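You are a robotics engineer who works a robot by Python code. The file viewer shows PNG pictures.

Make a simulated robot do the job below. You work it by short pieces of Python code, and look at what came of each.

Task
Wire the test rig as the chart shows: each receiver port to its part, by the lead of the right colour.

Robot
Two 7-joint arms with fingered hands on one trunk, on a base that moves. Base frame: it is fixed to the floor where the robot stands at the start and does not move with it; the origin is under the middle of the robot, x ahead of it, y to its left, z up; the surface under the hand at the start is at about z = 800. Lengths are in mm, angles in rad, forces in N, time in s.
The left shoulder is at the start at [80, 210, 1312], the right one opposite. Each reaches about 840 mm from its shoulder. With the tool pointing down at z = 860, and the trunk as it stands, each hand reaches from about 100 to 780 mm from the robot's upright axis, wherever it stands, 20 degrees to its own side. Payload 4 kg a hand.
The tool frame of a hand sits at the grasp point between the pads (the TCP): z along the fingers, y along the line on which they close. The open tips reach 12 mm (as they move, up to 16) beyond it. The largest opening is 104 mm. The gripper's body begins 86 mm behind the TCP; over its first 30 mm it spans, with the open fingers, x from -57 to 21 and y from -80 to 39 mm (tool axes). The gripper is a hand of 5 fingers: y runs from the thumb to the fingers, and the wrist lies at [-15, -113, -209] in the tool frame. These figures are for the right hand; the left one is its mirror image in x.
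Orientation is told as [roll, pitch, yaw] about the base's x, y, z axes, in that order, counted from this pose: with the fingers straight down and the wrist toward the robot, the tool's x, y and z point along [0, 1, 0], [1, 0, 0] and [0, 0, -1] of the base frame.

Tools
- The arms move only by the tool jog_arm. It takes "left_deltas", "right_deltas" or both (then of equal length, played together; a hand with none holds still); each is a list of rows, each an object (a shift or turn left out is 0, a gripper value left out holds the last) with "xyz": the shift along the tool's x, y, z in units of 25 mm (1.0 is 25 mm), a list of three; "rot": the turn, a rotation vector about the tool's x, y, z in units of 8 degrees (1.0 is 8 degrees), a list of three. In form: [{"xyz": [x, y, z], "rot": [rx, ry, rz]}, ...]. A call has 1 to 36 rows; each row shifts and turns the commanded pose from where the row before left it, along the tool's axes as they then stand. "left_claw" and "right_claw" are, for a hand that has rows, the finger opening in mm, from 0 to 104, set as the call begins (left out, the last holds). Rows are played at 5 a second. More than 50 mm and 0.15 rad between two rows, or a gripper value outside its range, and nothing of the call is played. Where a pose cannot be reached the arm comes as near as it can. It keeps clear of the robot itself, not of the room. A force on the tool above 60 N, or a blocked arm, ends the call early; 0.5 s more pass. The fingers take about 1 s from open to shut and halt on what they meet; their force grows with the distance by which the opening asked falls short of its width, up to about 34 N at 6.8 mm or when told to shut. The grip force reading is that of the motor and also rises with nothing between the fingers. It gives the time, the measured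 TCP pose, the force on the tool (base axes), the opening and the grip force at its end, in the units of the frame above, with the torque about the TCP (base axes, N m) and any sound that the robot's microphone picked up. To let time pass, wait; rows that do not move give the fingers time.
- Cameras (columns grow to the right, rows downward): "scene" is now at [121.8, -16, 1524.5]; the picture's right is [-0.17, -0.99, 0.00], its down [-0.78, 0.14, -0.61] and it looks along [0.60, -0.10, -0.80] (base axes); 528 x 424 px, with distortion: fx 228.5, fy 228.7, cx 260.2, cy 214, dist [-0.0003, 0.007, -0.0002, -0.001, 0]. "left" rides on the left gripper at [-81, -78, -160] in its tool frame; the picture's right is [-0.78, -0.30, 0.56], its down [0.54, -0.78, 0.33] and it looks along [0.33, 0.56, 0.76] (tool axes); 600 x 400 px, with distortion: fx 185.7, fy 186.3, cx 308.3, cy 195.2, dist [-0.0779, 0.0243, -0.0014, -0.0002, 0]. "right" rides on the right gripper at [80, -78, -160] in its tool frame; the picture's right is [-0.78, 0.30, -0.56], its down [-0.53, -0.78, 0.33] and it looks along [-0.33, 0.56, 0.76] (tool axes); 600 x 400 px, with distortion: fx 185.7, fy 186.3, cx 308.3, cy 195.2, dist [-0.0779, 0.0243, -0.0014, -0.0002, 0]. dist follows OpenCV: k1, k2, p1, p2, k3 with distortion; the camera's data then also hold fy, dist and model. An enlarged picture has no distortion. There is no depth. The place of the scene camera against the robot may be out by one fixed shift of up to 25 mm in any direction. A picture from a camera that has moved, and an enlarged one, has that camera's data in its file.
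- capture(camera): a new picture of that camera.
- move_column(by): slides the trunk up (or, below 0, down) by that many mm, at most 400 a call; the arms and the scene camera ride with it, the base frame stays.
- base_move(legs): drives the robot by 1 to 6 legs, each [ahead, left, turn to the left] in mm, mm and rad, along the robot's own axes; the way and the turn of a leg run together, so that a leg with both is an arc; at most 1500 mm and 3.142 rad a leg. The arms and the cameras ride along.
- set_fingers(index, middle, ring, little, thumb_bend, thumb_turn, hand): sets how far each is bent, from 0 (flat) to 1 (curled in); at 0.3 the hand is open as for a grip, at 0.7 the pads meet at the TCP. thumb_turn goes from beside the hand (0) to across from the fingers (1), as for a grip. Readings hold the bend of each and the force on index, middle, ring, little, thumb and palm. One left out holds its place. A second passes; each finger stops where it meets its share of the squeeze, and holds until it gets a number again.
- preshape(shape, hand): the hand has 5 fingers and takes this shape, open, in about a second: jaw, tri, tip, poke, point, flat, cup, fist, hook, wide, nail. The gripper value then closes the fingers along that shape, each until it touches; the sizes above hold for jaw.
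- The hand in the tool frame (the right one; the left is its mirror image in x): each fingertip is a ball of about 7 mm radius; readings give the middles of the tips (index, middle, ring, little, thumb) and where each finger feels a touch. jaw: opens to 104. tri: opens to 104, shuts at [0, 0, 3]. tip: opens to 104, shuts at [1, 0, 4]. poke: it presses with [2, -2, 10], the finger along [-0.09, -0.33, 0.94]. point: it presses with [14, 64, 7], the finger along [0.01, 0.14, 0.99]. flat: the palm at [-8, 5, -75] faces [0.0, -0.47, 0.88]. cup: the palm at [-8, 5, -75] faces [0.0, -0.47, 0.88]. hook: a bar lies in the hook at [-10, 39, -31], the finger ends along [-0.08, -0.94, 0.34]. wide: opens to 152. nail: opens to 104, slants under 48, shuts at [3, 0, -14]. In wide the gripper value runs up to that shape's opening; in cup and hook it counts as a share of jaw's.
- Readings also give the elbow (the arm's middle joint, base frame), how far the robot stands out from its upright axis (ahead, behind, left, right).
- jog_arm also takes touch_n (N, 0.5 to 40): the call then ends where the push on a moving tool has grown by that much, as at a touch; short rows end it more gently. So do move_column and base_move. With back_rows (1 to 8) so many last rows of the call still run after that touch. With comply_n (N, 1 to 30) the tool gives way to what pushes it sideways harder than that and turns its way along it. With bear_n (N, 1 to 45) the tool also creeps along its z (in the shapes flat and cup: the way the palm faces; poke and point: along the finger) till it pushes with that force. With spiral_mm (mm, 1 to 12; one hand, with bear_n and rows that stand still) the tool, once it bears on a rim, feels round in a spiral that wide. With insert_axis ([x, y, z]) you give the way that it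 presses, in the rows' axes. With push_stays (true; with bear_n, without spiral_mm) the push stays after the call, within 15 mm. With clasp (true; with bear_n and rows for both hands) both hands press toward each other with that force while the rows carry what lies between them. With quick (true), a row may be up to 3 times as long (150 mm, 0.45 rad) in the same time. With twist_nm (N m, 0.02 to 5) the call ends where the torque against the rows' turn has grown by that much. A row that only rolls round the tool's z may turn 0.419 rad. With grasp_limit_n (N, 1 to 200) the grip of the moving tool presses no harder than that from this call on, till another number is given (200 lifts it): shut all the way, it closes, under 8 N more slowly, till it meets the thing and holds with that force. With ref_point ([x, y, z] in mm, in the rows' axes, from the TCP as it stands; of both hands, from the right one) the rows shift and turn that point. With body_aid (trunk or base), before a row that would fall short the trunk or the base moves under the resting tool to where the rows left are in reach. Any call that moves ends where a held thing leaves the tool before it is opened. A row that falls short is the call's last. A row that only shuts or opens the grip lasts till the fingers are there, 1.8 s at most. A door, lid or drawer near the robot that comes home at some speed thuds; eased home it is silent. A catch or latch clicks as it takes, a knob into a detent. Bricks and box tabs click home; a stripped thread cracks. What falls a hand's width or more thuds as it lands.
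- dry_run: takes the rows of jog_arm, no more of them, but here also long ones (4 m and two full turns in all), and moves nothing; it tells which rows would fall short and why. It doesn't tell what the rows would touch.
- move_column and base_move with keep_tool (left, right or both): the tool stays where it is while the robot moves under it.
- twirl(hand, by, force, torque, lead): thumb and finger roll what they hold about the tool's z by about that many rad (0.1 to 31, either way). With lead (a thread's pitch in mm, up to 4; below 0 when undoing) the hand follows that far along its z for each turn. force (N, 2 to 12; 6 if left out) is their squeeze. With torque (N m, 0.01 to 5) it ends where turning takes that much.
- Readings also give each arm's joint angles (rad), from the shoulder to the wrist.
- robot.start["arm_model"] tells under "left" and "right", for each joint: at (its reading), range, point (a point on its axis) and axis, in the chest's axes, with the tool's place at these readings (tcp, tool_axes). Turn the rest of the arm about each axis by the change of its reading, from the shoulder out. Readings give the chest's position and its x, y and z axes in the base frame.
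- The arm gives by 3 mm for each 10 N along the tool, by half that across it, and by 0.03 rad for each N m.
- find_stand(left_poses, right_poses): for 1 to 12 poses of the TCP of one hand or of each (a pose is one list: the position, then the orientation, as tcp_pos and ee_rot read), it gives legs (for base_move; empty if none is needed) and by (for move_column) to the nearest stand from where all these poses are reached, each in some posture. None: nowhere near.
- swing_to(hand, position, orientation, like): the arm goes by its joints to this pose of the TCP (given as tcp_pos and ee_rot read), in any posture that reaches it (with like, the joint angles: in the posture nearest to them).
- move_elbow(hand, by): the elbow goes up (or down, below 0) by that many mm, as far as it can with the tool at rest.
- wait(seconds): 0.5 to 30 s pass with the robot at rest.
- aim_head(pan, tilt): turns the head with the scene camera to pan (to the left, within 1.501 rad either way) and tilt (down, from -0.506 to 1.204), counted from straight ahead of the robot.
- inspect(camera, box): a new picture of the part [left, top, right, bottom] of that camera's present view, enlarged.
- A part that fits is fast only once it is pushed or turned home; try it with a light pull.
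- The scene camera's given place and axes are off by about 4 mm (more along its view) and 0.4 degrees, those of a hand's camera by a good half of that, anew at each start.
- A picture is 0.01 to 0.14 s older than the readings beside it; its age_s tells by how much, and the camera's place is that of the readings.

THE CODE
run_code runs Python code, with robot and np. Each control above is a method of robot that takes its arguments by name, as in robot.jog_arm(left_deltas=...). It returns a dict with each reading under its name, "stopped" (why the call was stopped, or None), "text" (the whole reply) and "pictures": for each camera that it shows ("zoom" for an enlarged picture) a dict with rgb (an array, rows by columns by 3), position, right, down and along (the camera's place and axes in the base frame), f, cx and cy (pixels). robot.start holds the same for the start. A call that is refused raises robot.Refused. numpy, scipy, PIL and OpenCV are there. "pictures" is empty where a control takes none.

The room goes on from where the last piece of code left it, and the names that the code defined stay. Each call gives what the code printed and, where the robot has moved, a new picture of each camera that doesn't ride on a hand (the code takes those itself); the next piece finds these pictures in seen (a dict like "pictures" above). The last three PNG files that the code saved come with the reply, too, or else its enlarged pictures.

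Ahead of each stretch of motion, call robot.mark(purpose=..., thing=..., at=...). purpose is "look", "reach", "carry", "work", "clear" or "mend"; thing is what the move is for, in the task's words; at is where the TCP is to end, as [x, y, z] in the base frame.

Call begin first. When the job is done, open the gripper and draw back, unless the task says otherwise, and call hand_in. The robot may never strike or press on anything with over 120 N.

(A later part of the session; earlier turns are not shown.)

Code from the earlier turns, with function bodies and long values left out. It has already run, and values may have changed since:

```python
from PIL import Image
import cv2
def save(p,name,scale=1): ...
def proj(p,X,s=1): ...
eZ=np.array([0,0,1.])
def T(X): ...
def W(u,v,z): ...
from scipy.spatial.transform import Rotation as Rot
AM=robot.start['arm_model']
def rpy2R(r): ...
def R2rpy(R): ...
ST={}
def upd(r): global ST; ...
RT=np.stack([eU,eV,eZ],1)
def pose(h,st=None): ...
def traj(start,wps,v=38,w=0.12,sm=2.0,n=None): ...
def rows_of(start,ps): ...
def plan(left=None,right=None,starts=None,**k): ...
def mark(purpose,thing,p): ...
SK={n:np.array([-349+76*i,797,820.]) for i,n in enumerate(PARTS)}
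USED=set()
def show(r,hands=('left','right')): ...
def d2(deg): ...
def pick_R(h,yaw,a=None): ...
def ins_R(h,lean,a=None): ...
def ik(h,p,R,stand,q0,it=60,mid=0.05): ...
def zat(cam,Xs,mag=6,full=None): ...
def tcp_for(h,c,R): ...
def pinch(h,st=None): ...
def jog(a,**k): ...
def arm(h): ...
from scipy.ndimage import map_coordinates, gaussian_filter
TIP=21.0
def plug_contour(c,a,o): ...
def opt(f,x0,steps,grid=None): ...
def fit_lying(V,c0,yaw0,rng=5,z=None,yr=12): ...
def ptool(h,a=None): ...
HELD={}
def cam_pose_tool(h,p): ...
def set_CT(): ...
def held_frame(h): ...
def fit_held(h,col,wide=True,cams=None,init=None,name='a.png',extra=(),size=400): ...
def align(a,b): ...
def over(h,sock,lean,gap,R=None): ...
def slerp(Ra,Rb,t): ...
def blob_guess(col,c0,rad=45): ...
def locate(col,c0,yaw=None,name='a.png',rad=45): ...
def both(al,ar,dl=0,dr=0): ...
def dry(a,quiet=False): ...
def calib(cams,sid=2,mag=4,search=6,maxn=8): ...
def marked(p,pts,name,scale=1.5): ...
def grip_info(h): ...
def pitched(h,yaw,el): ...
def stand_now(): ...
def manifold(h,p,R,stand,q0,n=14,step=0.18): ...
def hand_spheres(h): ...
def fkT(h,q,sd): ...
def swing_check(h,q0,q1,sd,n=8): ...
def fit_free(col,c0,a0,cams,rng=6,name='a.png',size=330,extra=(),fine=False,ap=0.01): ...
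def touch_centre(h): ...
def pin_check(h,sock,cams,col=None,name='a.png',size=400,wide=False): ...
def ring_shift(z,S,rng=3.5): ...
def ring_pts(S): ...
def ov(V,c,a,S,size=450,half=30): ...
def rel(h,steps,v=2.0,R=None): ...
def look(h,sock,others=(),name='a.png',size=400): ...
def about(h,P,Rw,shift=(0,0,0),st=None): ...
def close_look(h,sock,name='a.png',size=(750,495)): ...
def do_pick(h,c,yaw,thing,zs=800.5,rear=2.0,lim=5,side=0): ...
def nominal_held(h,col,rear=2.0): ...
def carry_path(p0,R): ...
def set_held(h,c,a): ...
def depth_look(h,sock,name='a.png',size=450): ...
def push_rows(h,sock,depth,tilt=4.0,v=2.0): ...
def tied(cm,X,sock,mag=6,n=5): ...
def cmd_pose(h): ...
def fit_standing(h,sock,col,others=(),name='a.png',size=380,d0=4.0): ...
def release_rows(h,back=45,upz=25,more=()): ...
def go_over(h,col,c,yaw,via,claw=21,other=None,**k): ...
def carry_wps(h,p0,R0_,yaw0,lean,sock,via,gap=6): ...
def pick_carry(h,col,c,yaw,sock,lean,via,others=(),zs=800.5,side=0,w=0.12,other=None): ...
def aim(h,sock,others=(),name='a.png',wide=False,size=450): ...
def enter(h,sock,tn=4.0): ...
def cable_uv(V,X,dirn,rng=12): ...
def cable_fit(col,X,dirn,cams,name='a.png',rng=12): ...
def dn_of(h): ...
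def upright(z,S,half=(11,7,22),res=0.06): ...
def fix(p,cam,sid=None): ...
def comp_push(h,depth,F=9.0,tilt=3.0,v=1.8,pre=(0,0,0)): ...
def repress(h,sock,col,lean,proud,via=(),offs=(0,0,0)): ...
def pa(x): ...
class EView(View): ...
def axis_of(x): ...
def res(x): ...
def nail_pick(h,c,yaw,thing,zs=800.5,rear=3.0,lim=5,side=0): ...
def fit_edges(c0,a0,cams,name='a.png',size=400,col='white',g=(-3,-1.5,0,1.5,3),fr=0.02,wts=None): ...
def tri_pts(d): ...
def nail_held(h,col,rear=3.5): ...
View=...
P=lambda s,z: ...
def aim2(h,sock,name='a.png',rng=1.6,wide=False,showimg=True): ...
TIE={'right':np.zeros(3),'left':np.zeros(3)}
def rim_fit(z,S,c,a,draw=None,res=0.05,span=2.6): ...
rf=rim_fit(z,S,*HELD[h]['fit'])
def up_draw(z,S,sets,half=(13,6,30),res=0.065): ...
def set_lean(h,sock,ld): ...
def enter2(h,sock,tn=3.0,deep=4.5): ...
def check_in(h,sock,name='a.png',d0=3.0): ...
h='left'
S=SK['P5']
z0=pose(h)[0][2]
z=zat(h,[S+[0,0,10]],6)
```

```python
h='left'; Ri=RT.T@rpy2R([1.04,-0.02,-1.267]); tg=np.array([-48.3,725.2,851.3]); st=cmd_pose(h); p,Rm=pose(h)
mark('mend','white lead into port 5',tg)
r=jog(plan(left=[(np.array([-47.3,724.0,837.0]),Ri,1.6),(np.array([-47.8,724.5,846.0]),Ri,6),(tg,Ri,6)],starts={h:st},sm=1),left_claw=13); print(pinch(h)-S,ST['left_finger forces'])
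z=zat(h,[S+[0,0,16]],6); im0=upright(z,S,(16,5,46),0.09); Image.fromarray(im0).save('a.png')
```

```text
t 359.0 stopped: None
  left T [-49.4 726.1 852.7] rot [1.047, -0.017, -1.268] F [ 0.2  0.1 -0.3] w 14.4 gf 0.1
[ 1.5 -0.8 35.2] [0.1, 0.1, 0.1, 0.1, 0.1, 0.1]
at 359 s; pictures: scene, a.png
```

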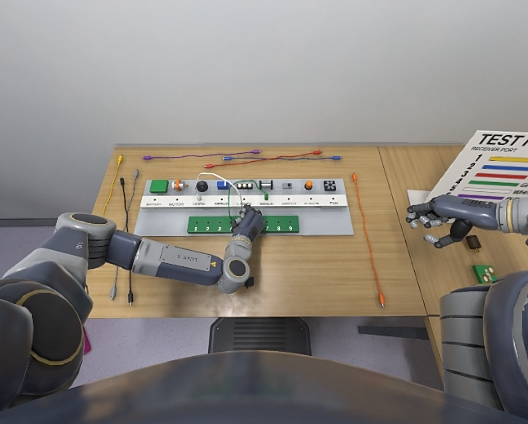

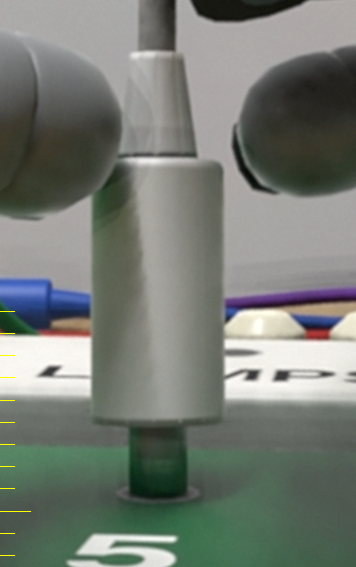

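```python
def standing2(h,sock,col,name='a.png',d0=3.0):
    """tie on the ring round the pin, then the standing plug's depth and lean"""
    S=SK[sock]; z=zat(h,[S+[0,0,16]],6); V=EView(z,col); o=V.o; e1=np.cross(S-o,eZ); e1/=np.linalg.norm(e1); e2=np.cross(eZ,e1)
    ph=np.radians(np.r_[-45:40:8,145:230:8]); C=np.outer(np.cos(ph),e1)+np.outer(np.sin(ph),e2); M=V.maps(0.8)[...,:3].sum(2,keepdims=True).repeat(3,2)
    def fr(x):
        X=S+x[0]*e1+x[1]*eZ; I=[V.samp(M,V.pr(X+r_*C))[:,0] for r_ in (2.75,3.45,4.4)]; g=lambda d:d/(abs(d)+50); return np.mean(np.minimum(g(I[1]-I[0]),0.6)+g(I[1]-I[2]))
    def pa(x): a=-eZ+np.radians(x[2])*e1; a/=np.linalg.norm(a); return S+x[1]*e1-(TIP-x[0])*a,a
    def f(x,mm):
        c,a=pa(x); P,N,K=plug_contour(c,a,V.o); t=(P-c)@a; k=(t>-11)&(t<15.5); sig=max(0.8,mm*z['f']/np.linalg.norm(c-V.o)); M=V.maps(sig); uv=V.pr(P[k]); nn=V.pr(P[k]+0.1*N[k])-uv; nn/=np.linalg.norm(nn,axis=1)[:,None]+1e-9
        e=np.linalg.norm(V.samp(M,uv-nn*sig)[:,:3]-V.samp(M,uv+nn*sig)[:,:3],axis=1); return np.mean(e/(e+20))
    x,sc=opt(f,[d0,0,0],[.7,.5,2],[np.arange(-3,2.1,1),np.arange(-3,3.1,1),[-5,0,5]]); c,a=pa(x); rf=rim_fit(z,S,c,a)
    sr,(tx,tz)=max((fr((u_,w_)),(u_,w_)) for u_ in x[1]+np.arange(-.8,.81,.1) for w_ in np.arange(-2.5,2.6,.1))
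    tie=tx*e1+tz*eZ; proud=rf['face']-0.5-tz; a=-eZ+np.radians(x[2])*e1+np.radians(rf['lean'])*e2; a/=np.linalg.norm(a); top=S+tie-(proud+24)*a
    print('  standing: tie %.1f %.1f (%.2f) proud %.1f, pin leans side %.1f depth %.1f'%(tx,tz,sr,proud,x[2],rf['lean']))
    Image.fromarray(up_draw(z,S,[(plug_contour(*pa(x),V.o)[0],(0,255,255)),(rf['pts'][::2],(255,255,0)),(np.array(ring_pts(S+tie)),(255,0,255))],(16,5,46),0.085)).save(name)
    return dict(top=top,a=a,proud=proud,tie=tie,e=(e1,e2))
h='left'; sd=standing2(h,'P5','white'); p,Rm=pose(h); tp=np.array(ST['left_fingertips']); mid=p+Rm@((tp[0]+tp[4])/2); print(tp[[0,4]],'tips middle - top',mid-sd['top'],'side',(mid-sd['top'])@sd['e'][0],'depth',(mid-sd['top'])@sd['e'][1])
```

```text
standing: tie -1.8 1.7 (0.80) proud 6.5, pin leans side 0.2 depth -6.3
[[ -2.7  14.4 -13.1]
 [ -2.9 -13.6 -14.8]] tips middle - top [ 4.3 -3.3  2.9] side 3.859086596867203 depth -3.785872812298206
at 359 s; pictures: a.png
```

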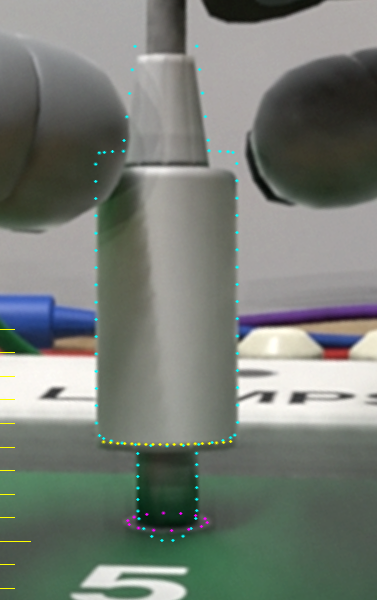

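```python
h='left'; e1,e2=sd['e']
r=jog(rel(h,[(-2.0*e1+2.3*e2+[0,0,1.0],3)])); r=jog({'left_deltas':[{}]*3},left_claw=0,grasp_limit_n=14); grip_info(h)
z=zat(h,[S+[0,0,16]],6); im0=upright(z,S,(16,5,46),0.09); p,Rm=pose(h); z0=p[2]
t=-Rm[:,1].copy(); t[2]=0; t/=np.linalg.norm(t); l=-Rm[:,2].copy(); l[2]=0; l/=np.linalg.norm(l)
q1=(p-2.6*e2+[0,0,-1.5],Rm); q2=about(h,pinch(h),Rot.from_rotvec(np.cross(eZ,t)*np.radians(2)).as_matrix(),-2.6*e2+np.array([0,0,-12.5])-1.0*l+0.5*t)
mark('work','white lead into port 5',q2[0])
r=jog(plan(left=[q1+(2,),q2+(2,)],sm=1),touch_n=11); grip_info(h); print('down',z0-pose(h)[0][2])
z=zat(h,[S+[0,0,16]],6); Image.fromarray(np.hstack([im0,upright(z,S,(16,5,46),0.09)])).save('a.png')
```

```text
t 359.8 stopped: None
  left T [-51.9 729.2 852.6] rot [1.047, -0.017, -1.268] F [-0.5 -0.1  0.6] w 14.4 gf 0.1
t 361.5 stopped: None
  left T [-49.4 729.7 854.3] rot [1.044, -0.019, -1.266] F [1.8 1.3 4. ] w 3.1 gf 13.6
 grip left: w 3.1 f [13.3, 0.1, 0.0, 0.0, 9.4, 0.1] sep 16.8 | idx tip[ -5.7   6.5 -14.1] al 3.8 dn 0.2 y -2.8 ang 4 | thb tip[ -1.9  -9.7 -16.6] al 3.6 dn 0.6 y 4.5 ang 7
t 364.0 stopped: stopped in row 9 (left hand): the force on the tool changed by as much as was asked; the commanded pose now lies on the row's line, as far along as the tool got
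  left T [-51.2 728.7 847.6] rot [1.046, -0.056, -1.264] F [1.4 2.8 2.1] w 2.5 gf 14.2
  ! heard: snap
 grip left: w 2.5 f [13.1, 0.0, 0.1, 0.0, 9.5, 0.0] sep 15.4 | idx tip[ -5.7   6.5 -14.1] al 2.5 dn 0.1 y -3.0 ang 1 | thb tip[ -2.3  -8.5 -15. ] al 0.8 dn -2.0 y 4.5 ang -24
down 6.699999999999932
at 364 s; pictures: scene, a.png
```

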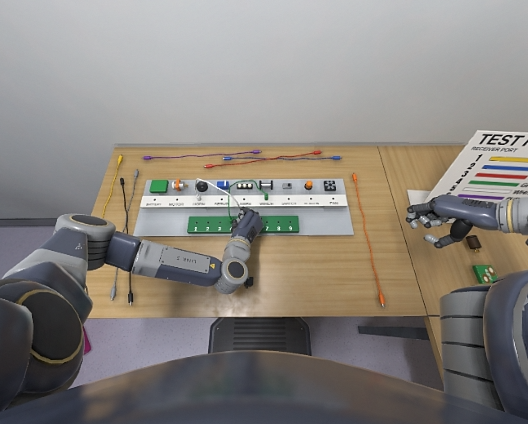

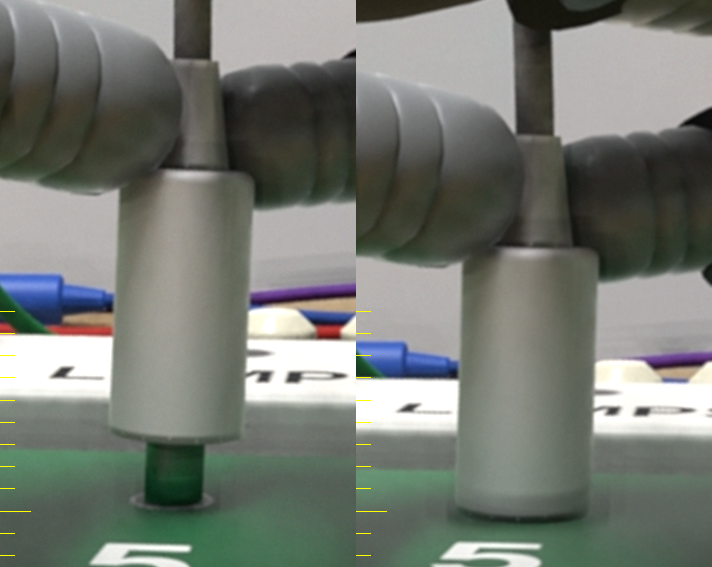

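```python
USED.add('P5'); TIE['left']=np.array([-1.7,-0.2,0.6])
co,yo=locate('orange',[354,898],90,'a.png')
def dry_poses(h,poses,start=None,quiet=False):
    return dry({h+'_deltas':rows_of(start or pose(h),[(np.array(q[0],float),q[1]) for q in poses])},quiet)
def sub(start,wps,n=30):
    ps=traj(start,wps,sm=1); k=max(1,int(np.ceil(len(ps)/n))); return ps[::-1][::k][::-1]
h='right'; R=pick_R(h,yo); p0=tcp_for(h,np.r_[co[:2],808.5],R); nail_held(h,'orange',5)
via=[([340,880,900],0.12,-12),([240,800,980],0.42,-35),([110,760,985],0.72,-62),([30,785,905],0.95,-85),([5,801,868],1,-90)]
def carry2(h,p0,R0_,yaw0,lean,sock,via,gap=5,over_h=20):
    tg,Rn=over(h,sock,lean,gap); w_=[(p0+[0,0,14],R0_,7)]
    for v_ in via:
        x,t,el=v_[:3]; R=pitched(h,yaw0+(lean-yaw0)*t,el); w_.append((tcp_for(h,x,R),R,v_[3] if len(v_)>3 else 36))
    return w_+[(tg+[0,0,over_h],Rn,20),(tg,Rn,9)]
w_=carry2(h,p0,R,yo,300,'LAMPS',via,over_h=8)
pm,Rm=pose(h); ap=[(tcp_for(h,[360,760,960],pitched(h,150,-5)),pitched(h,150,-5)),(p0+[0,-10,70],R),(p0,R)]
print(len(traj((p0,R),w_,w=0.135)))
dry_poses(h,sub(pose(h),ap,8)+sub((p0,R),w_,26))
save(zat('scene',[[-90,780,840]],4),'b.png',1.4)
```

```text
orange at [355.8 899.  806.8] yaw 90.2 score 0.52
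37
 dry: right hand would fall short: row 5, 6, 7, 8, 9, 10, 11, 12, 13, 14, 15, 16, 17, 18, 19, 20, 21, 22 (row 5: the arm would meet the robot's body; short by 50.0 mm and 0.332 rad; another posture of the arm reaches the last pose; with body_aid the robot looks for a place from which the rows are in reach)
at 364 s; pictures: scene, a.png, b.png
```

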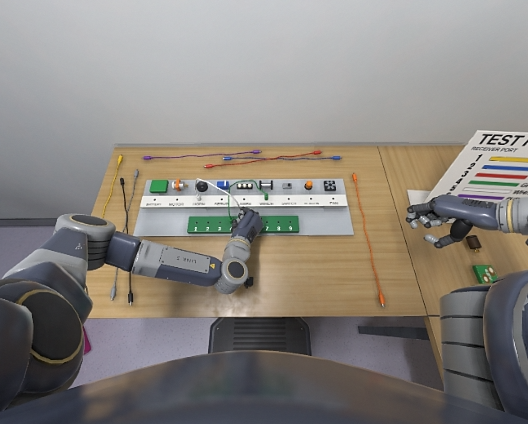

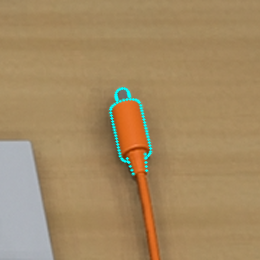

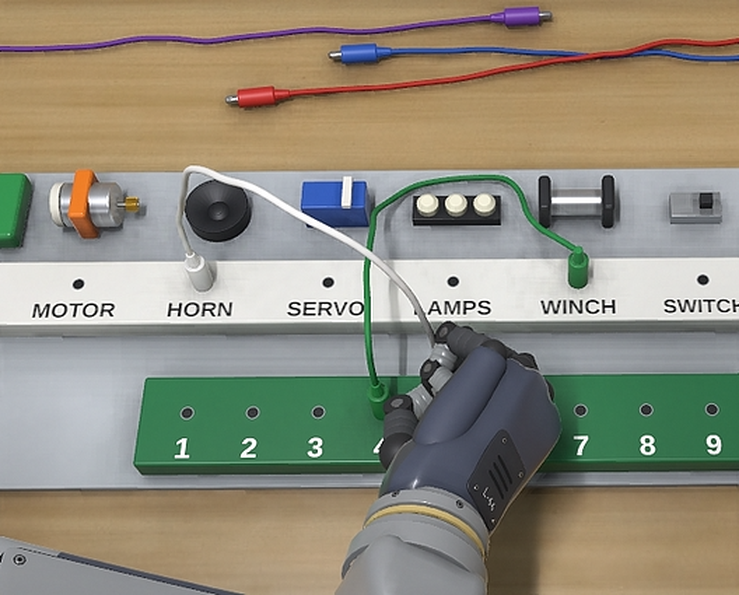

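```python
sn=stand_now(); h='right'
def track(h,poses,q0,sd,mid=0.05,verbose=False):
    q=np.array(q0,float); out=[]
    for p_,R_ in poses:
        q,e,m,P=ik(h,p_,R_,sd,q,6,mid); out.append((q,e,m.min(),int(m.argmin()),P[3],P[5]))
        if verbose: print('   ',np.round(q,2).tolist(),'e %.1f m %.2f'%(e,m.min()),'elbow',np.round(P[3]),'wrist',np.round(P[5]))
    return out
def postures(h,p_,R_,sd,n=40,seed=0):
    rs=np.random.RandomState(seed); lo,hi=np.array(AM[h]['range']).T; out=[]
    for _ in range(n):
        q,e,m,P=ik(h,p_,R_,sd,lo+(hi-lo)*rs.uniform(.15,.85,7),60)
        if e<1.5 and all(np.abs(q-o[0]).max()>0.6 for o in out): out.append((q,m.min(),P[3]))
    return sorted(out,key=lambda o:-o[1])
ps=traj((p0,R),w_,w=0.135)
for q,m,E in postures(h,p0,R,sn)[:10]:
    tr=track(h,ps,q,sn); print(np.round(q,2).tolist(),'m %.2f'%m,'elbow',np.round(E),'| path: e %.1f m %.2f'%(max(t[1] for t in tr),min(t[2] for t in tr)),np.round(tr[-1][0],2).tolist(),np.round(tr[-1][4]))
print('now')
for q,m,E in manifold(h,*pose(h),sn,ST['right_joint angles'])[::2]: print(np.round(q,2).tolist(),'%.2f'%m,np.round(E))
```

```text
[-0.3, 0.48, 0.68, 0.93, -1.03, -0.81, 1.87] m 0.90 elbow [ 165.  500. 1022.] | path: e 0.2 m 0.26 [-0.28, 0.2, 0.05, 1.2, 1.18, -0.99, -2.74] [201. 424. 998.]
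[0.04, 0.42, 0.06, 0.93, -0.8, -0.94, 2.0] m 0.90 elbow [ 217.  490. 1014.] | path: e 0.2 m 0.29 [0.06, 0.22, -0.39, 1.2, 1.27, -0.92, -2.71] [224. 431. 999.]
[-0.54, 0.83, 1.67, 0.93, 1.42, 0.44, -1.39] m 0.90 elbow [  81.  567. 1096.] | path: e 250.2 m 0.00 [-1.87, -0.36, 1.52, 1.35, 1.56, -0.68, -2.65] [ 321.  397. 1015.]
[-0.45, 0.56, 1.03, 0.93, 1.94, 0.71, -1.34] m 0.90 elbow [ 133.  515. 1037.] | path: e 250.2 m 0.00 [-1.87, -0.36, 1.52, 1.35, 1.56, -0.68, -2.65] [ 321.  397. 1015.]
[-0.46, 1.05, 2.07, 0.93, 0.65, 0.24, -1.05] m 0.50 elbow [  80.  614. 1154.] | path: e 0.4 m 0.04 [-0.47, 0.21, 0.3, 1.2, 1.13, -1.03, -2.76] [189. 422. 998.]
[0.54, 1.13, -2.24, 0.93, -2.57, 1.04, -0.21] m 0.29 elbow [ 371.  614. 1179.] | path: e 146.1 m 0.00 [0.53, 0.94, -2.03, 1.2, -2.86, -0.3, -3.0] [ 356.  589. 1126.]
now
[1.77, 1.79, -2.15, 1.75, 2.62, -0.88, -1.19] 0.10 [ 495.  311. 1371.]
at 364 s; pictures: none, as the robot has not moved
```

```python
h='right'; hv=p0+[0,-12,90]
for q0_ in ([0.04,0.42,0.06,0.93,-0.8,-0.94,2.0],[0.5,0.5,-0.7,1.2,-0.4,-1.1,2.1],[0.9,0.6,-1.2,1.3,-0.2,-1.3,2.0]):
    q1,e,m,P=ik(h,hv,R,sn,q0_,40,mid=0); print(np.round(q1,2).tolist(),e.round(1),m.min().round(2)); swing_check(h,ST['right_joint angles'],q1,sn)
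    tr=track(h,traj((hv,R),[(p0,R)])+ps,q1,sn,mid=0); print('  path e %.1f m %.2f'%(max(t[1] for t in tr),min(t[2] for t in tr)),np.round(tr[-1][0],2).tolist())
```

```text
[0.02, 0.38, 0.08, 1.28, -0.68, -1.17, 1.76] 0.0 0.84
   tcp [ 369.  600. 1011.] low 999 elbow [ 495.  284. 1330.] wrist [ 505.  556. 1202.]
   tcp [ 356.  698. 1026.] low 1014 elbow [ 512.  349. 1277.] wrist [ 464.  642. 1231.]
   tcp [ 330.  797. 1060.] low 1048 elbow [ 504.  416. 1225.] wrist [ 418.  702. 1260.]
   tcp [ 303.  880. 1100.] low 1085 elbow [ 474.  476. 1175.] wrist [ 378.  741. 1279.]
   tcp [ 288.  940. 1124.] low 1109 elbow [ 425.  520. 1129.] wrist [ 347.  768. 1279.]
   tcp [ 289.  977. 1113.] low 1098 elbow [ 365.  542. 1088.] wrist [ 320.  788. 1255.]
   tcp [ 303.  986. 1058.] low 1046 elbow [ 304.  541. 1055.] wrist [ 294.  800. 1207.]
   tcp [324. 958. 971.] low 959 elbow [ 251.  518. 1028.] wrist [ 267.  797. 1138.]
   tcp [356. 892. 885.] low 873 elbow [ 214.  479. 1010.] wrist [ 243.  774. 1058.]
  path e 0.0 m 0.28 [0.01, 0.21, -0.32, 1.19, 1.25, -0.94, -2.72]
[0.55, 0.46, -0.72, 1.28, -0.44, -1.29, 1.96] 0.0 0.71
   tcp [ 369.  600. 1011.] low 999 elbow [ 495.  284. 1330.] wrist [ 505.  556. 1202.]
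   tcp [ 367.  657. 1000.] low 986 elbow [ 509.  329. 1282.] wrist [ 479.  619. 1207.]
   tcp [361. 724. 995.] low 981 elbow [ 508.  377. 1234.] wrist [ 448.  671. 1211.]
   tcp [352. 791. 994.] low 981 elbow [ 492.  422. 1188.] wrist [ 414.  712. 1210.]
   tcp [342. 849. 993.] low 979 elbow [ 463.  459. 1145.] wrist [ 381.  743. 1202.]
   tcp [336. 894. 982.] low 970 elbow [ 423.  486. 1105.] wrist [ 348.  766. 1184.]
   tcp [337. 917. 959.] low 947 elbow [ 378.  498. 1071.] wrist [ 314.  780. 1153.]
   tcp [344. 917. 924.] low 912 elbow [ 331.  496. 1042.] wrist [ 279.  784. 1111.]
   tcp [356. 892. 885.] low 873 elbow [ 288.  479. 1020.] wrist [ 243.  774. 1058.]
  path e 0.0 m 0.28 [0.66, 0.57, -1.57, 1.19, 1.89, -0.52, -2.72]
[0.77, 0.61, -1.17, 1.28, -0.23, -1.36, 2.15] 0.0 0.65
   tcp [ 369.  600. 1011.] low 999 elbow [ 495.  284. 1330.] wrist [ 505.  556. 1202.]
   tcp [370. 635. 990.] low 975 elbow [ 508.  322. 1289.] wrist [ 486.  607. 1197.]
   tcp [372. 680. 971.] low 955 elbow [ 510.  361. 1248.] wrist [ 461.  652. 1190.]
   tcp [370. 731. 954.] low 938 elbow [ 501.  400. 1208.] wrist [ 431.  691. 1181.]
   tcp [365. 783. 940.] low 923 elbow [ 482.  434. 1169.] wrist [ 399.  723. 1168.]
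   tcp [360. 830. 926.] low 910 elbow [ 455.  462. 1133.] wrist [ 363.  748. 1150.]
   tcp [357. 866. 911.] low 897 elbow [ 421.  482. 1100.] wrist [ 325.  766. 1125.]
   tcp [356. 887. 897.] low 884 elbow [ 382.  492. 1071.] wrist [ 285.  775. 1095.]
   tcp [356. 892. 885.] low 873 elbow [ 343.  491. 1046.] wrist [ 243.  774. 1058.]
  path e 0.0 m 0.42 [0.55, 0.92, -2.02, 1.19, -0.03, 0.29, -0.32]
at 364 s; pictures: none, as the robot has not moved
```

```python
Rl=pitched('left',-35,-15); pl=np.array([-250,570,1000.])
al,end=release_rows('left',back=80,upz=45,more=[(pl,Rl,36)]); mark('clear','white lead in port 5',pl)
if dry(al,True): r=jog(al,left_claw=21); arm('left')
def swing(h,p_,R_,like):
    r=robot.swing_to(hand=h,position=[float(x) for x in W(*p_)],orientation=[float(x) for x in R2rpy(RT@R_)],like=[float(x) for x in like]); show(r,[h]); arm(h); return r
h='right'; hv=p0+[0,-8,42]; q1=ik(h,hv,R,stand_now(),[0.55,0.46,-0.72,1.28,-0.44,-1.29,1.96],40,mid=0)[0]
mark('reach','orange lead',hv); r=swing(h,hv,R,q1)
V=View(zat(h,[co],5),'orange'); c2,y2,sc=fit_lying(V,co,yo,5,z=806.7,yr=6); print(c2,y2,sc,pinch(h)); Image.fromarray(V.overlay(c2,d2(y2),400,50)).save('a.png')
dry_poses(h,[(p0,R)]+sub((p0,R),w_,34))
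save(zat('scene',[[-90,780,840]],4),'b.png',1.4)
```

```text
dry: left hand would fall short: row 15, 16, 21 (row 15: joint 3 at its end (1 is at the shoulder); short by 25.0 mm and 0.122 rad; another posture of the arm reaches the last pose; with body_aid the robot looks for a place from which the rows are in reach)
t 368.3 stopped: None
  right T [355.2 896.8 836.8] rot [0.521, 0.0, -1.827] F [0.  0.3 0.1] w 21.6 gf 0.1
  right q [0.51, 0.44, -0.7, 1.14, -0.49, -1.18, 2.06] elbow [ 282.5  480.4 1018.4]
[356.5 902.5 806.7] 89.9481712617353 0.3397778929702045 [354.9 891.9 850.5]
 dry: every row is in reach
at 368 s; pictures: scene, a.png, b.png
```

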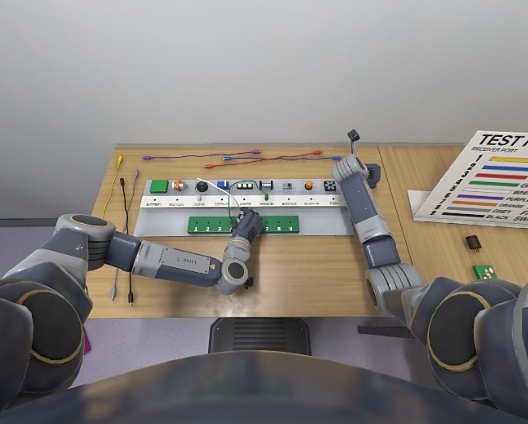

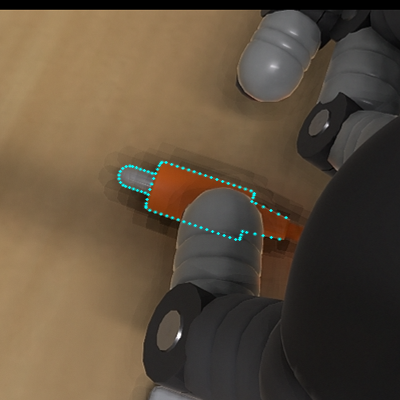

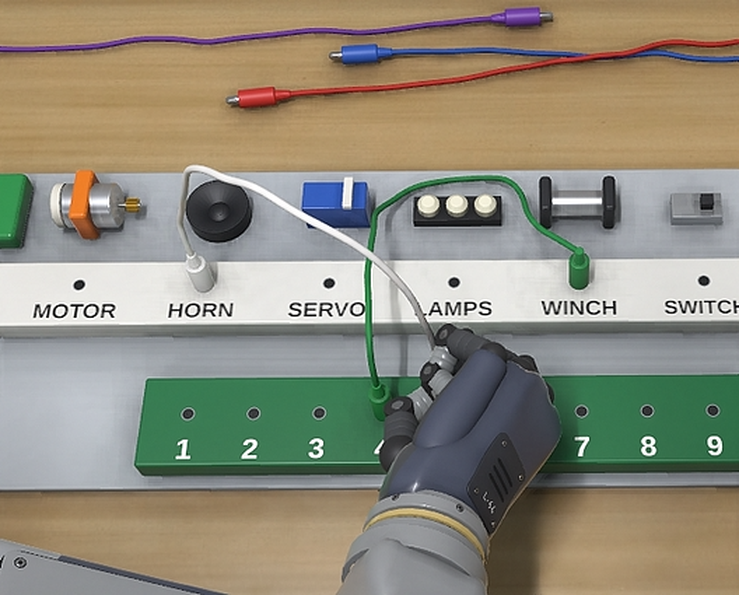

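```python
def find_retreat(h,cands,back=80,upz=45):
    for more in cands:
        a,end=release_rows(h,back=back,upz=upz,more=more)
        if len(a[h+'_deltas'])<=36 and dry(a,True): return a,end
    return None,None
c_=[]
for (pl,Rl) in [([-270,680,1010],pitched('left',0,-5)),([-300,700,1000],pitched('left',10,0)),([-200,660,1020],pitched('left',0,0))]:
    Rm=pose('left')[1]; c_.append([(np.array([-40,650,960.]),slerp(Rm,Rl,0.45),36),(np.array(pl,float),Rl,40)])
al,end=find_retreat('left',c_); print(end[0],len(al['left_deltas']))
```

```text
[-270.  680. 1010.] 25
at 368 s; pictures: scene
```

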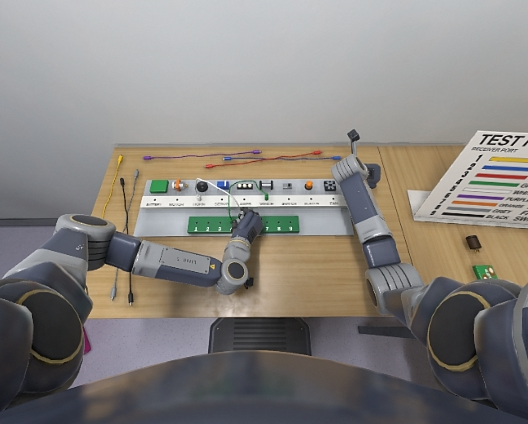

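```python
def nail_pick(h,col,c,yaw,zs=800.5,rear=6.0,lim=6,side=1.0,name='a.png'):
    R=pick_R(h,yaw); g=np.array(c,float)-rear*d2(yaw)+side*R[:,1]; g[2]=zs+9.3
    mark('reach',col+' lead',tcp_for(h,g,R)); w_=[(tcp_for(h,g,R),R,4.5)]
    if pinch(h)[2]>g[2]+13: w_=[(tcp_for(h,g+[0,0,11],R),R,9)]+w_
    r=robot.jog_arm(**plan(**{h:w_},sm=1,w=0.13)); upd(r)
    print(' down: pinch',pinch(h),r[h+'_finger forces'],r.get(h+'_touch'))
    if r['stopped'] or max(r[h+'_finger forces'])>3.0: show(r,[h]); return False
    dn=(pose(h)[1].T@-eZ).tolist()
    r=robot.jog_arm(**{h+'_deltas':[{}]*2},bear_n=3,insert_axis=dn); upd(r); print(' on table: pinch',pinch(h),r[h+'_finger forces'],r.get(h+'_touch'))
    if pinch(h)[2]>zs+10.5: return False
    r=robot.jog_arm(**{h+'_deltas':[{}]*4,h+'_claw':0},grasp_limit_n=lim,bear_n=3,insert_axis=dn); upd(r); print(' shut: pinch',pinch(h)); grip_info(h)
    if r[h+'_finger forces'][0]<2 or r[h+'_grip_width']<3: return False
    V=EView(zat(h,[c],5),col); c0=pinch(h)+rear*d2(yaw); c4,y4,sc=fit_lying(V,c0,yaw,3.4,z=zs+6.4,yr=6); rr=(c4-pinch(h))@d2(y4); print('  held: rear %.1f yaw off %.1f score %.2f'%(rr,y4-yaw,sc))
    if name: Image.fromarray(V.overlay(c4,d2(y4),330,40)).save(name)
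    nail_held(h,col,rr+1.0); HELD[h]['c']=HELD[h]['c']+(3.0-np.clip(dn_of(h)*1.2,1.5,3.5))*held_frame(h)[1]
    return True
h='right'; R=pick_R(h,y2); g=c2-6*d2(y2)+[1.5,0,20]
ar=plan(right=[(tcp_for(h,g,R),R,5)]); mark('clear','white lead in port 5',end[0])
r=jog(both(al,ar,dr=len(al['left_deltas'])-len(ar['right_deltas'])),left_claw=21); arm('left')
V=View(zat(h,[c2],5),'orange'); c2,y2,sc=fit_lying(V,c2,y2,3.4,z=806.7,yr=6); print(c2,y2,sc,pinch(h))
ok=nail_pick(h,'orange',c2,y2,side=2.0)
save(zat('scene',[[-60,780,840]],4),'b.png',1.4)
```

```text
t 374.9 stopped: None
  left T [-268.1  679.8 1012.8] rot [-0.431, 0.007, -0.259] F [-0.6  0.  -0.8] w 22.1 gf 0.1
  right T [359.3 899.9 814.6] rot [0.525, -0.003, -1.83] F [ 0.2  0.9 -0.2] w 21.6 gf 0.1
  left q [1.61, 1.81, -2.19, 2.11, 1.68, -0.17, 0.41] elbow [-494.3  355.7 1376.3]
[357.4 900.7 806.7] 90.06171759981456 0.37833803342503214 [359.  895.  828.3]
 down: pinch [359.1 896.4 810. ] [0.1, 0.0, 0.0, 0.0, 4.2, 0.1] [None, None, None, None, [-4.1, -43.4, -12.6]]
t 376.2 stopped: None
  right T [359.4 901.4 796.3] rot [0.53, 0.003, -1.828] F [ 0.5 -0.8  5. ] w 21.6 gf 0.1
at 376 s; pictures: scene, b.png
```

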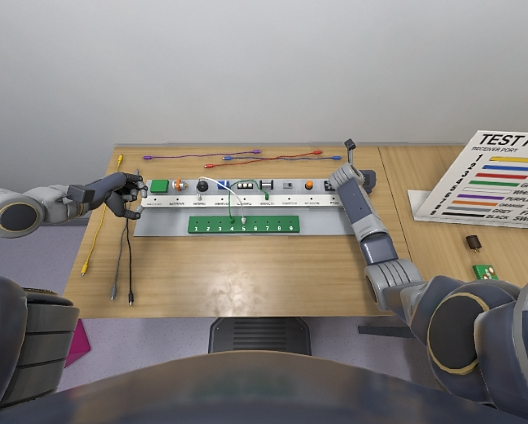

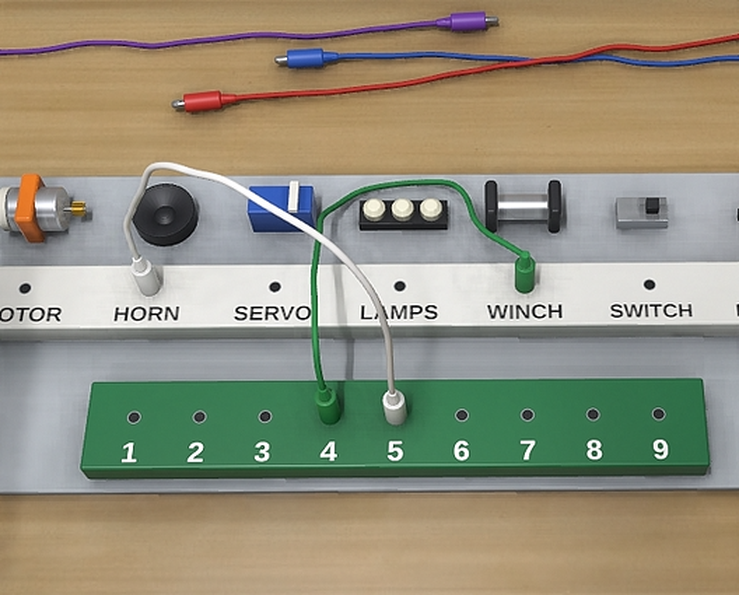

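```python
def shut_on(h,col,yaw,zs=800.5,rear=6.0,lim=6,name='a.png'):
    dn=(pose(h)[1].T@-eZ).tolist()
    r=robot.jog_arm(**{h+'_deltas':[{}]*2},bear_n=3,insert_axis=dn); upd(r); print(' on table: pinch',pinch(h),r[h+'_finger forces'],r.get(h+'_touch'))
    if pinch(h)[2]>zs+10.5: return False
    r=robot.jog_arm(**{h+'_deltas':[{}]*4,h+'_claw':0},grasp_limit_n=lim,bear_n=3,insert_axis=dn); upd(r); print(' shut: pinch',pinch(h)); grip_info(h)
    if r[h+'_finger forces'][0]<2 or r[h+'_grip_width']<3: return False
    c0=pinch(h)+rear*d2(yaw); V=EView(zat(h,[c0],5),col); c4,y4,sc=fit_lying(V,c0,yaw,3.4,z=zs+6.4,yr=6); rr=(c4-pinch(h))@d2(y4); print('  held: rear %.1f yaw off %.1f score %.2f'%(rr,y4-yaw,sc))
    if name: Image.fromarray(V.overlay(c4,d2(y4),330,40)).save(name)
    nail_held(h,col,rr+1.0); HELD[h]['c']=HELD[h]['c']+(3.0-np.clip(dn_of(h)*1.2,1.5,3.5))*held_frame(h)[1]
    return True
h='right'; R=pick_R(h,90); r=jog(plan(right=[(tcp_for(h,[363.3,896.3,809.0],R),R,2.5)],starts={h:cmd_pose(h)},sm=1)); print(pinch(h),r['right_finger forces'],r.get('right_touch'))
ok=max(r['right_finger forces'])<3 and shut_on(h,'orange',90); print(ok)
```

```text
t 377.1 stopped: None
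  right T [363.4 900.5 795.7] rot [0.52, 0.001, -1.829] F [ 0.5  0.2 -0.3] w 21.6 gf 0.0
[363.1 895.7 809.4] [0.0, 0.0, 0.0, 0.0, 0.1, 0.0] None
 on table: pinch [364.2 895.  809.3] [2.1, 0.0, 0.1, 0.0, 0.5, 0.1] [[-2.2, 21.2, -8.2], None, None, None, [-1.1, -19.6, -8.2]]
 shut: pinch [363.4 896.8 807.3]
 grip right: w 8.6 f [5.2, 0.0, 0.0, 0.0, 5.8, 0.0] sep 22.1 | idx tip[  4.2   9.5 -13.9] al -0.7 dn 2.0 y -4.2 ang 26 | thb tip[  3.  -12.5 -15.2] al -1.1 dn 3.5 y 4.1 ang 41
  held: rear 5.2 yaw off -1.2 score 0.54
True
at 379 s; pictures: scene, a.png
```

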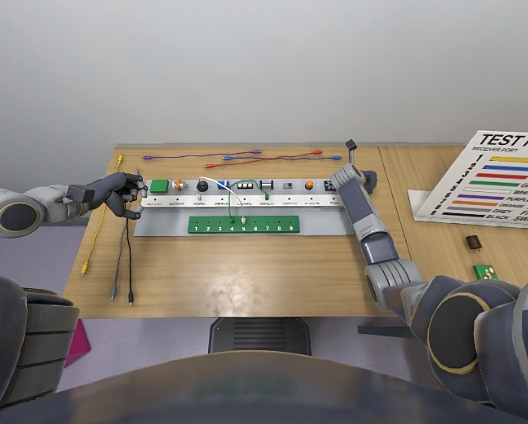

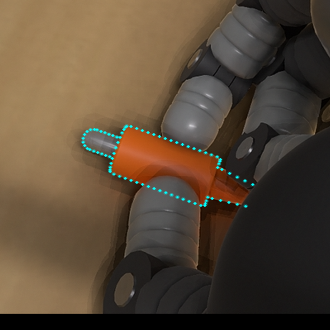

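```python
def aim3(h,sock,name='a.png',rng=1.8):
    aim2(h,sock,showimg=False,rng=rng); H=HELD[h]; S=SK[sock]; z=zat(h,[S+[0,0,12]],6); z['position']=z['position']-W(*H['tie']); rf=rim_fit(z,S,*H['fit'])
    print('  rim: face %.1f lean %.1f score %.2f'%(rf['face'],rf['lean'],rf['sc']))
    c,a=H['fit']; dz=(rf['face']-0.5)-(c+12*a-S)[2]
    if abs(dz)<2.0 and rf['sc']>0.2: set_lean(h,sock,rf['lean'])
    else: print('  rim not trusted, dz %.1f'%dz); set_lean(h,sock,0.0)
    Image.fromarray(np.hstack([up_draw(z,S,[]),up_draw(z,S,[(plug_contour(*H['fit'],T(z['position']))[0],(0,255,255)),(rf['pts'][::2],(255,255,0)),(np.array(ring_pts(S)),(255,0,255))])])).save(name)
def carry(h,sock,yaw0,lean,via,gap=5,over_h=12,w=0.135,lim=10,other=None,look=True):
    st=cmd_pose(h); w_=carry2(h,pose(h)[0],st[1],yaw0,lean,sock,via,gap,over_h); a=plan(**{h:w_},starts={h:st},w=w); rows=a[h+'_deltas']; print(' rows',len(rows))
    if len(rows)>36 or not dry(a,True): return False
    if other is not None: a=both(a,other[0],*other[1:]) if h=='left' else both(other[0],a,*other[1:])
    mark('carry','%s lead to %s'%(HELD[h]['col'],sock),w_[-1][0]); r=jog(a,grasp_limit_n=lim); grip_info(h); arm(h); print('  off target',pose(h)[0]-w_[-1][0]); HELD[h]['leanh']=lean
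    if r['stopped'] or ST[h+'_finger forces'][0]<1 or np.linalg.norm(pose(h)[0]-w_[-1][0])>5: return False
    if look: aim3(h,sock)
    return True
h='right'; TIE['right']=np.array([0.4,0.2,0.6])
ok=carry(h,'LAMPS',90,298,[([345,875,900],0.12,-12),([240,790,975],0.45,-37),([110,720,975],0.76,-65),([10,718,935],0.97,-87),([-28,772,895],1,-90,22)],w=0.145)
save(zat('scene',[[30,740,840]],3),'b.png',1.4)
```

```text
rows 38
at 379 s; pictures: b.png
```

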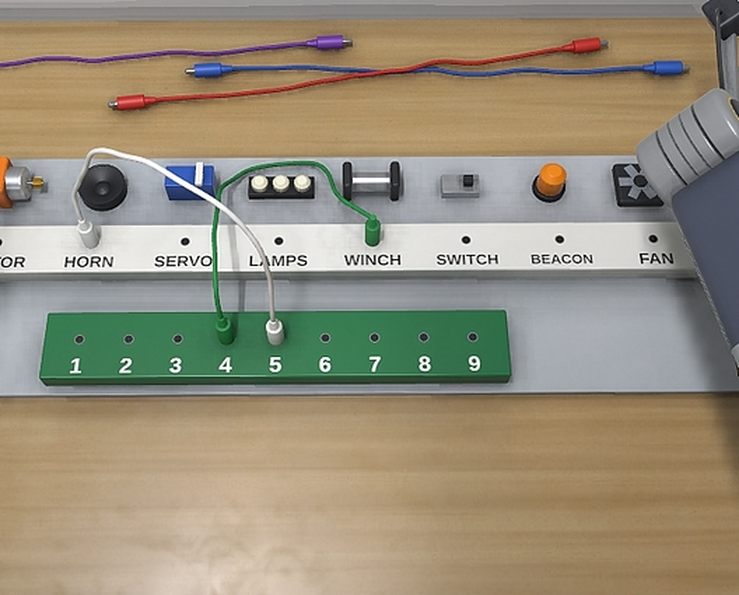

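```python
ok=carry(h,'LAMPS',90,298,[([345,875,900],0.15,-12),([240,790,975],0.45,-37),([110,720,975],0.74,-63),([10,718,938],0.91,-82),([-28,772,895],1,-90,24)],w=0.147,over_h=8)
save(zat('scene',[[30,740,840]],3),'b.png',1.4)
```

```text
rows 35
t 386.9 stopped: None
  right T [-50.8 808.8 847.8] rot [-1.038, 0.001, 1.799] F [-0.1  0.4  0.1] w 5.5 gf 4.4
 grip right: w 5.5 f [4.8, 0.1, 0.0, 0.0, 4.8, 0.0] sep 21.4 | idx tip[  3.2   9.1 -13.3] al 0.0 dn 1.5 y -4.4 ang 19 | thb tip[  2.4 -12.2 -15.2] al 1.6 dn 2.5 y 4.7 ang 28
  right q [0.45, 0.26, -0.94, 1.23, 1.36, -0.78, -2.63] elbow [ 259.5  431.9 1005.1]
  off target [-0.5 -0.7 -1.9]
  tie [-0.7 -1.1  0.9] score 0.41
  fit along,side,lean side,lean depth [-0.2  0.9  1.2 -2.8] score 0.62 | tip - socket: side 0.4 depth -1.3 up 3.4 pin leans side 1.1 depth -3.3
  rim: face 13.1 lean -2.4 score 0.47
  tip - socket: side 0.4 depth -0.8 up 3.4; lever 27.0
at 387 s; pictures: scene, a.png, b.png
```

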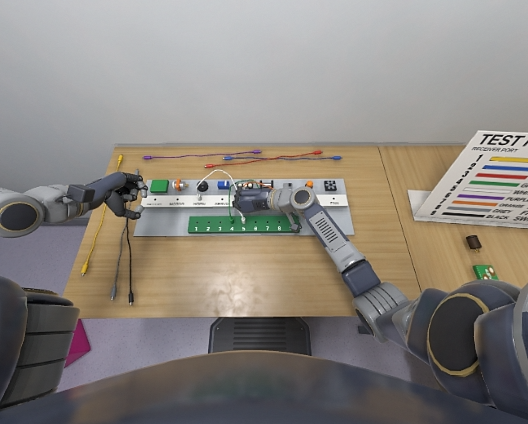

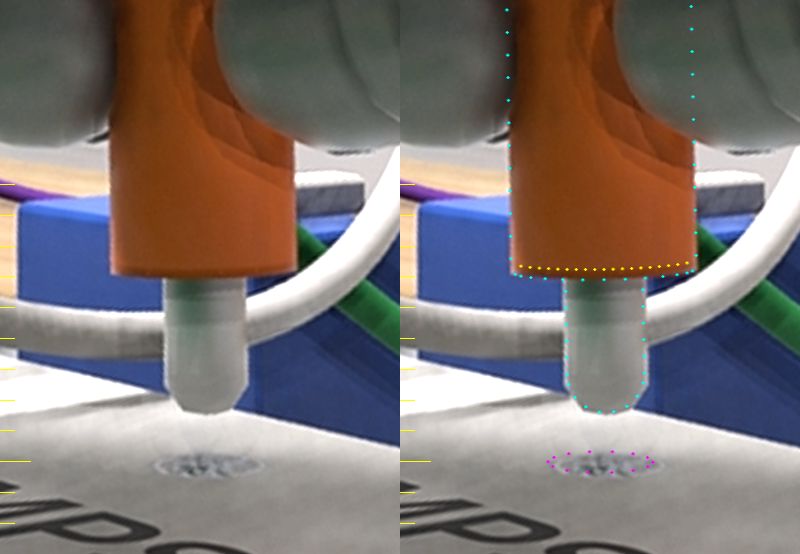

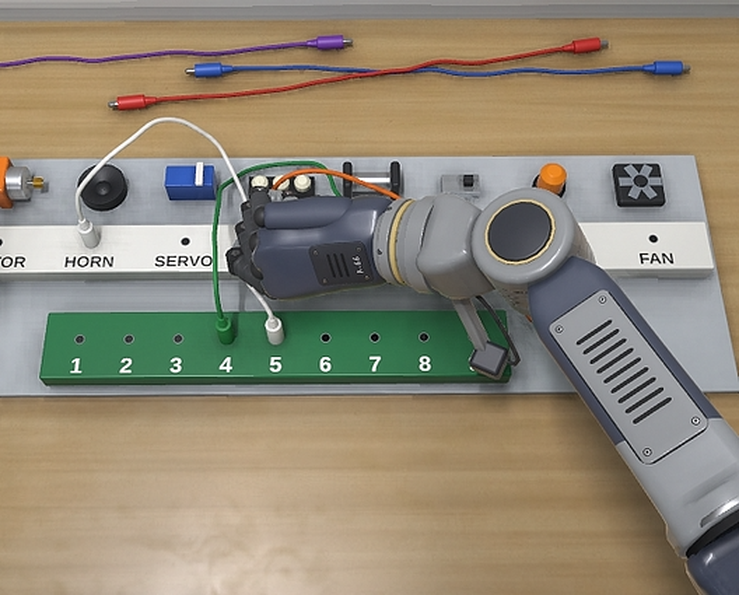

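```python
h='right'; r=enter2(h,'LAMPS',tn=3.0); sd=standing2(h,'LAMPS','orange')
```

```text
t 388.6 stopped: None
  right T [-49.9 808.3 840.5] rot [-1.035, -0.015, 1.802] F [-0.5  0.2  3.8] w 5.6 gf 8.6
 grip right: w 5.6 f [6.0, 0.0, 0.0, 0.0, 6.1, 0.1] sep 21.4 | idx tip[  3.9   9.1 -13.2] al -0.7 dn 3.0 y -4.7 ang 33 | thb tip[  2.4 -12.2 -15.2] al 1.1 dn 2.7 y 4.9 ang 29
  in by 3.9, moved [ 0.9 -0.5 -7.3] planned [ 0.2 -0.1 -7.9]
  standing: tie 1.0 2.5 (0.50) proud 5.2, pin leans side 3.8 depth -3.1
at 389 s; pictures: scene, a.png
```

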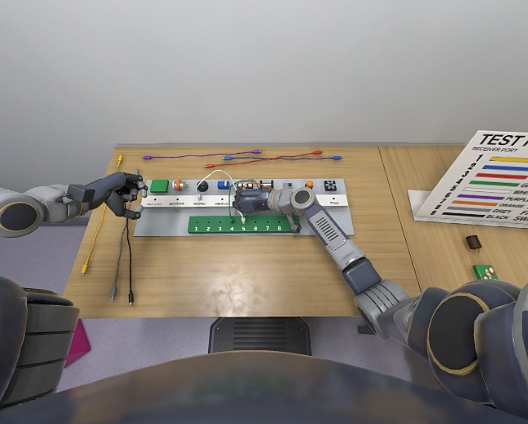

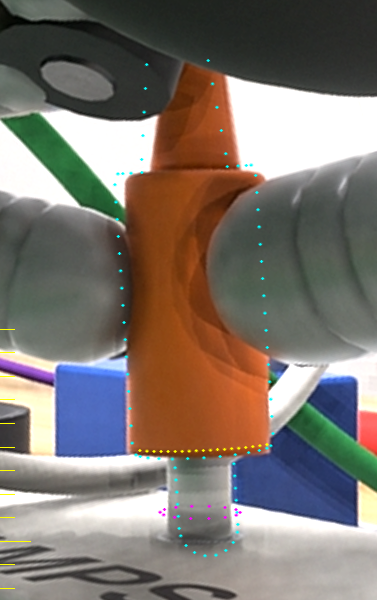

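```python
h='right'; S=SK['LAMPS']; z0=pose(h)[0][2]; l=d2(298); Rm=pose(h)[1]
a=comp_push(h,9.5,F=6,tilt=2.5,pre=1.8*l)
r=jog(a,touch_n=6,grasp_limit_n=10); grip_info(h); print('down',z0-pose(h)[0][2])
z=zat(h,[S+[0,0,14]],6); Image.fromarray(upright(z,S,(16,5,40),0.08)).save('a.png')
```

```text
t 390.3 stopped: stopped in row 6 (right hand): the force on the tool changed by as much as was asked; the commanded pose now lies on the row's line, as far along as the tool got
  right T [-50.9 807.9 837.3] rot [-1.037, -0.043, 1.799] F [1.3 1.4 1.2] w 5.6 gf 9.4
 grip right: w 5.6 f [9.8, 0.1, 0.0, 0.0, 9.6, 0.1] sep 21.2 | idx tip[  3.9   9.1 -13.2] al 1.9 dn 2.6 y -4.2 ang 31 | thb tip[  2.3 -12.  -14.5] al 2.9 dn 2.2 y 4.7 ang 26
down 3.2000000000000455
at 390 s; pictures: scene, a.png
```

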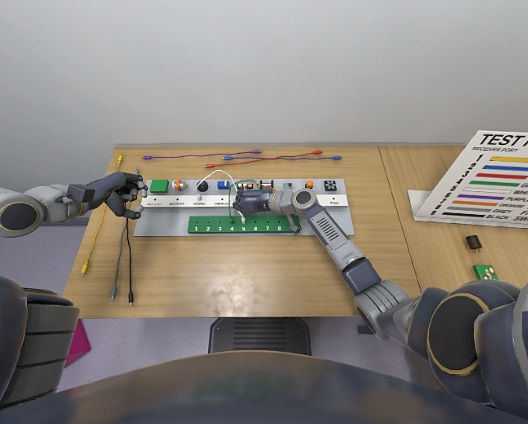

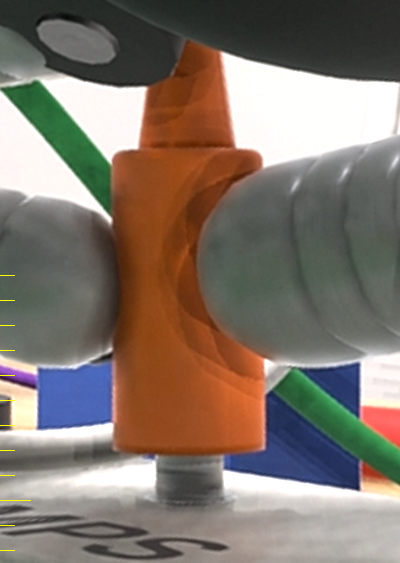

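```python
h='right'; z0=pose(h)[0][2]
r=jog(comp_push(h,8.5,F=8,tilt=1.5,pre=0.6*l,v=2.2)); grip_info(h); print('down',z0-pose(h)[0][2])
z=zat(h,[S+[0,0,14]],6); Image.fromarray(upright(z,S,(16,5,40),0.08)).save('a.png')
```

```text
t 391.6 stopped: None
  right T [-51.  809.9 831.7] rot [-1.042, -0.077, 1.799] F [ 1.1 -1.8  9.3] w 5.9 gf 10.1
 grip right: w 5.9 f [10.6, 0.0, 0.0, 0.0, 11.3, 0.0] sep 21.7 | idx tip[  3.9   9.1 -13.2] al 1.4 dn 3.1 y -4.3 ang 36 | thb tip[  1.  -12.2 -15.9] al 4.0 dn 3.2 y 5.8 ang 29
down 5.599999999999909
at 392 s; pictures: scene, a.png
```

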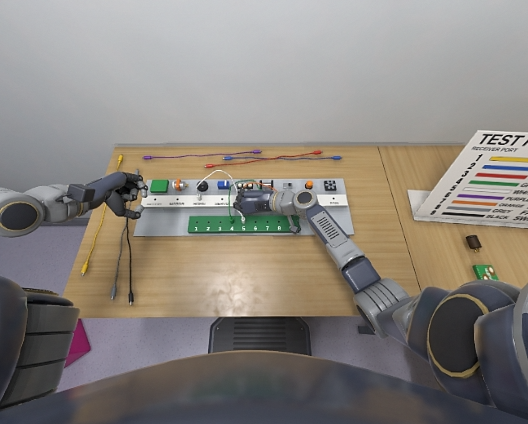

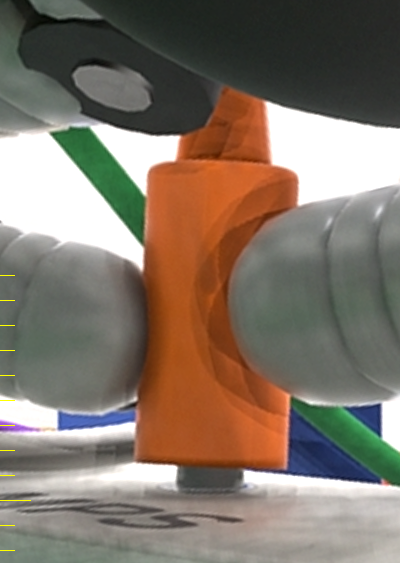

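```python
h='right'; p,Rm=pose(h); print('camera',p+Rm@np.array([80,-78,-160.]),'torque',ST['right_torque'])
def neck_press(h,sock,lean,proud,col,lim=12,dl=(0,0),extra=6.0,purpose='work'):
    S=SK[sock]; Ri=ins_R(h,lean); pn=S+[0,0,proud+24+6.5]+(1.5+dl[0])*Ri[:,1]+dl[1]*d2(lean); st=cmd_pose(h); p,Rm=pose(h); tg=tcp_for(h,pn,Ri)
    mark(purpose,'%s lead into %s'%(col,sock),tg-[0,0,proud])
    r=jog(plan(**{h:[(p+[0,0,1.0],Rm,1.2),(0.5*(p+tg),Ri,7),(tg,Ri,7)]},starts={h:st},sm=1),**{h+'_claw':14}); d=pn-pinch(h); print('  off',d,ST[h+'_finger forces'])
    z=zat(h,[S+[0,0,16]],6); im0=upright(z,S,(16,5,46),0.1)
    a=comp_push(h,proud+extra,F=6,tilt=1.5,v=2.2); a[h+'_deltas']=[{},{}]+a[h+'_deltas']; z0=pose(h)[0][2]
    r=jog(a,**{h+'_claw':0},grasp_limit_n=lim); grip_info(h); print('  down',z0-pose(h)[0][2])
    z=zat(h,[S+[0,0,16]],6); Image.fromarray(np.hstack([im0,upright(z,S,(16,5,46),0.1)])).save('a.png'); return r
r=neck_press(h,'LAMPS',298,1.8,'orange')
```

```text
camera [102.  688.9 837.3] torque [-0.01, 0.11, -0.03]
t 394.7 stopped: None
  right T [-52.  810.7 852.2] rot [-1.038, 0.003, 1.808] F [-0.5 -0.  -0.6] w 14.8 gf 0.0
  off [-0.1  1.5 -2.5] [0.1, 0.1, 0.1, 0.0, 0.1, 0.1]
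t 397.4 stopped: None
  right T [-51.7 811.8 848.4] rot [-1.043, -0.023, 1.806] F [-2.1 -0.2 11.2] w 0.6 gf 11.7
  ! heard: snap
 grip right: w 0.6 f [15.5, 0.1, 0.0, 0.0, 12.4, 0.1] sep 16.1 | idx tip[  3.8   5.5 -13.1] al 2.2 dn -0.2 y -3.9 ang -3 | thb tip[  0.   -9.7 -16.7] al 4.3 dn 2.1 y 4.9 ang 23
  down 3.800000000000068
at 397 s; pictures: scene, a.png
```

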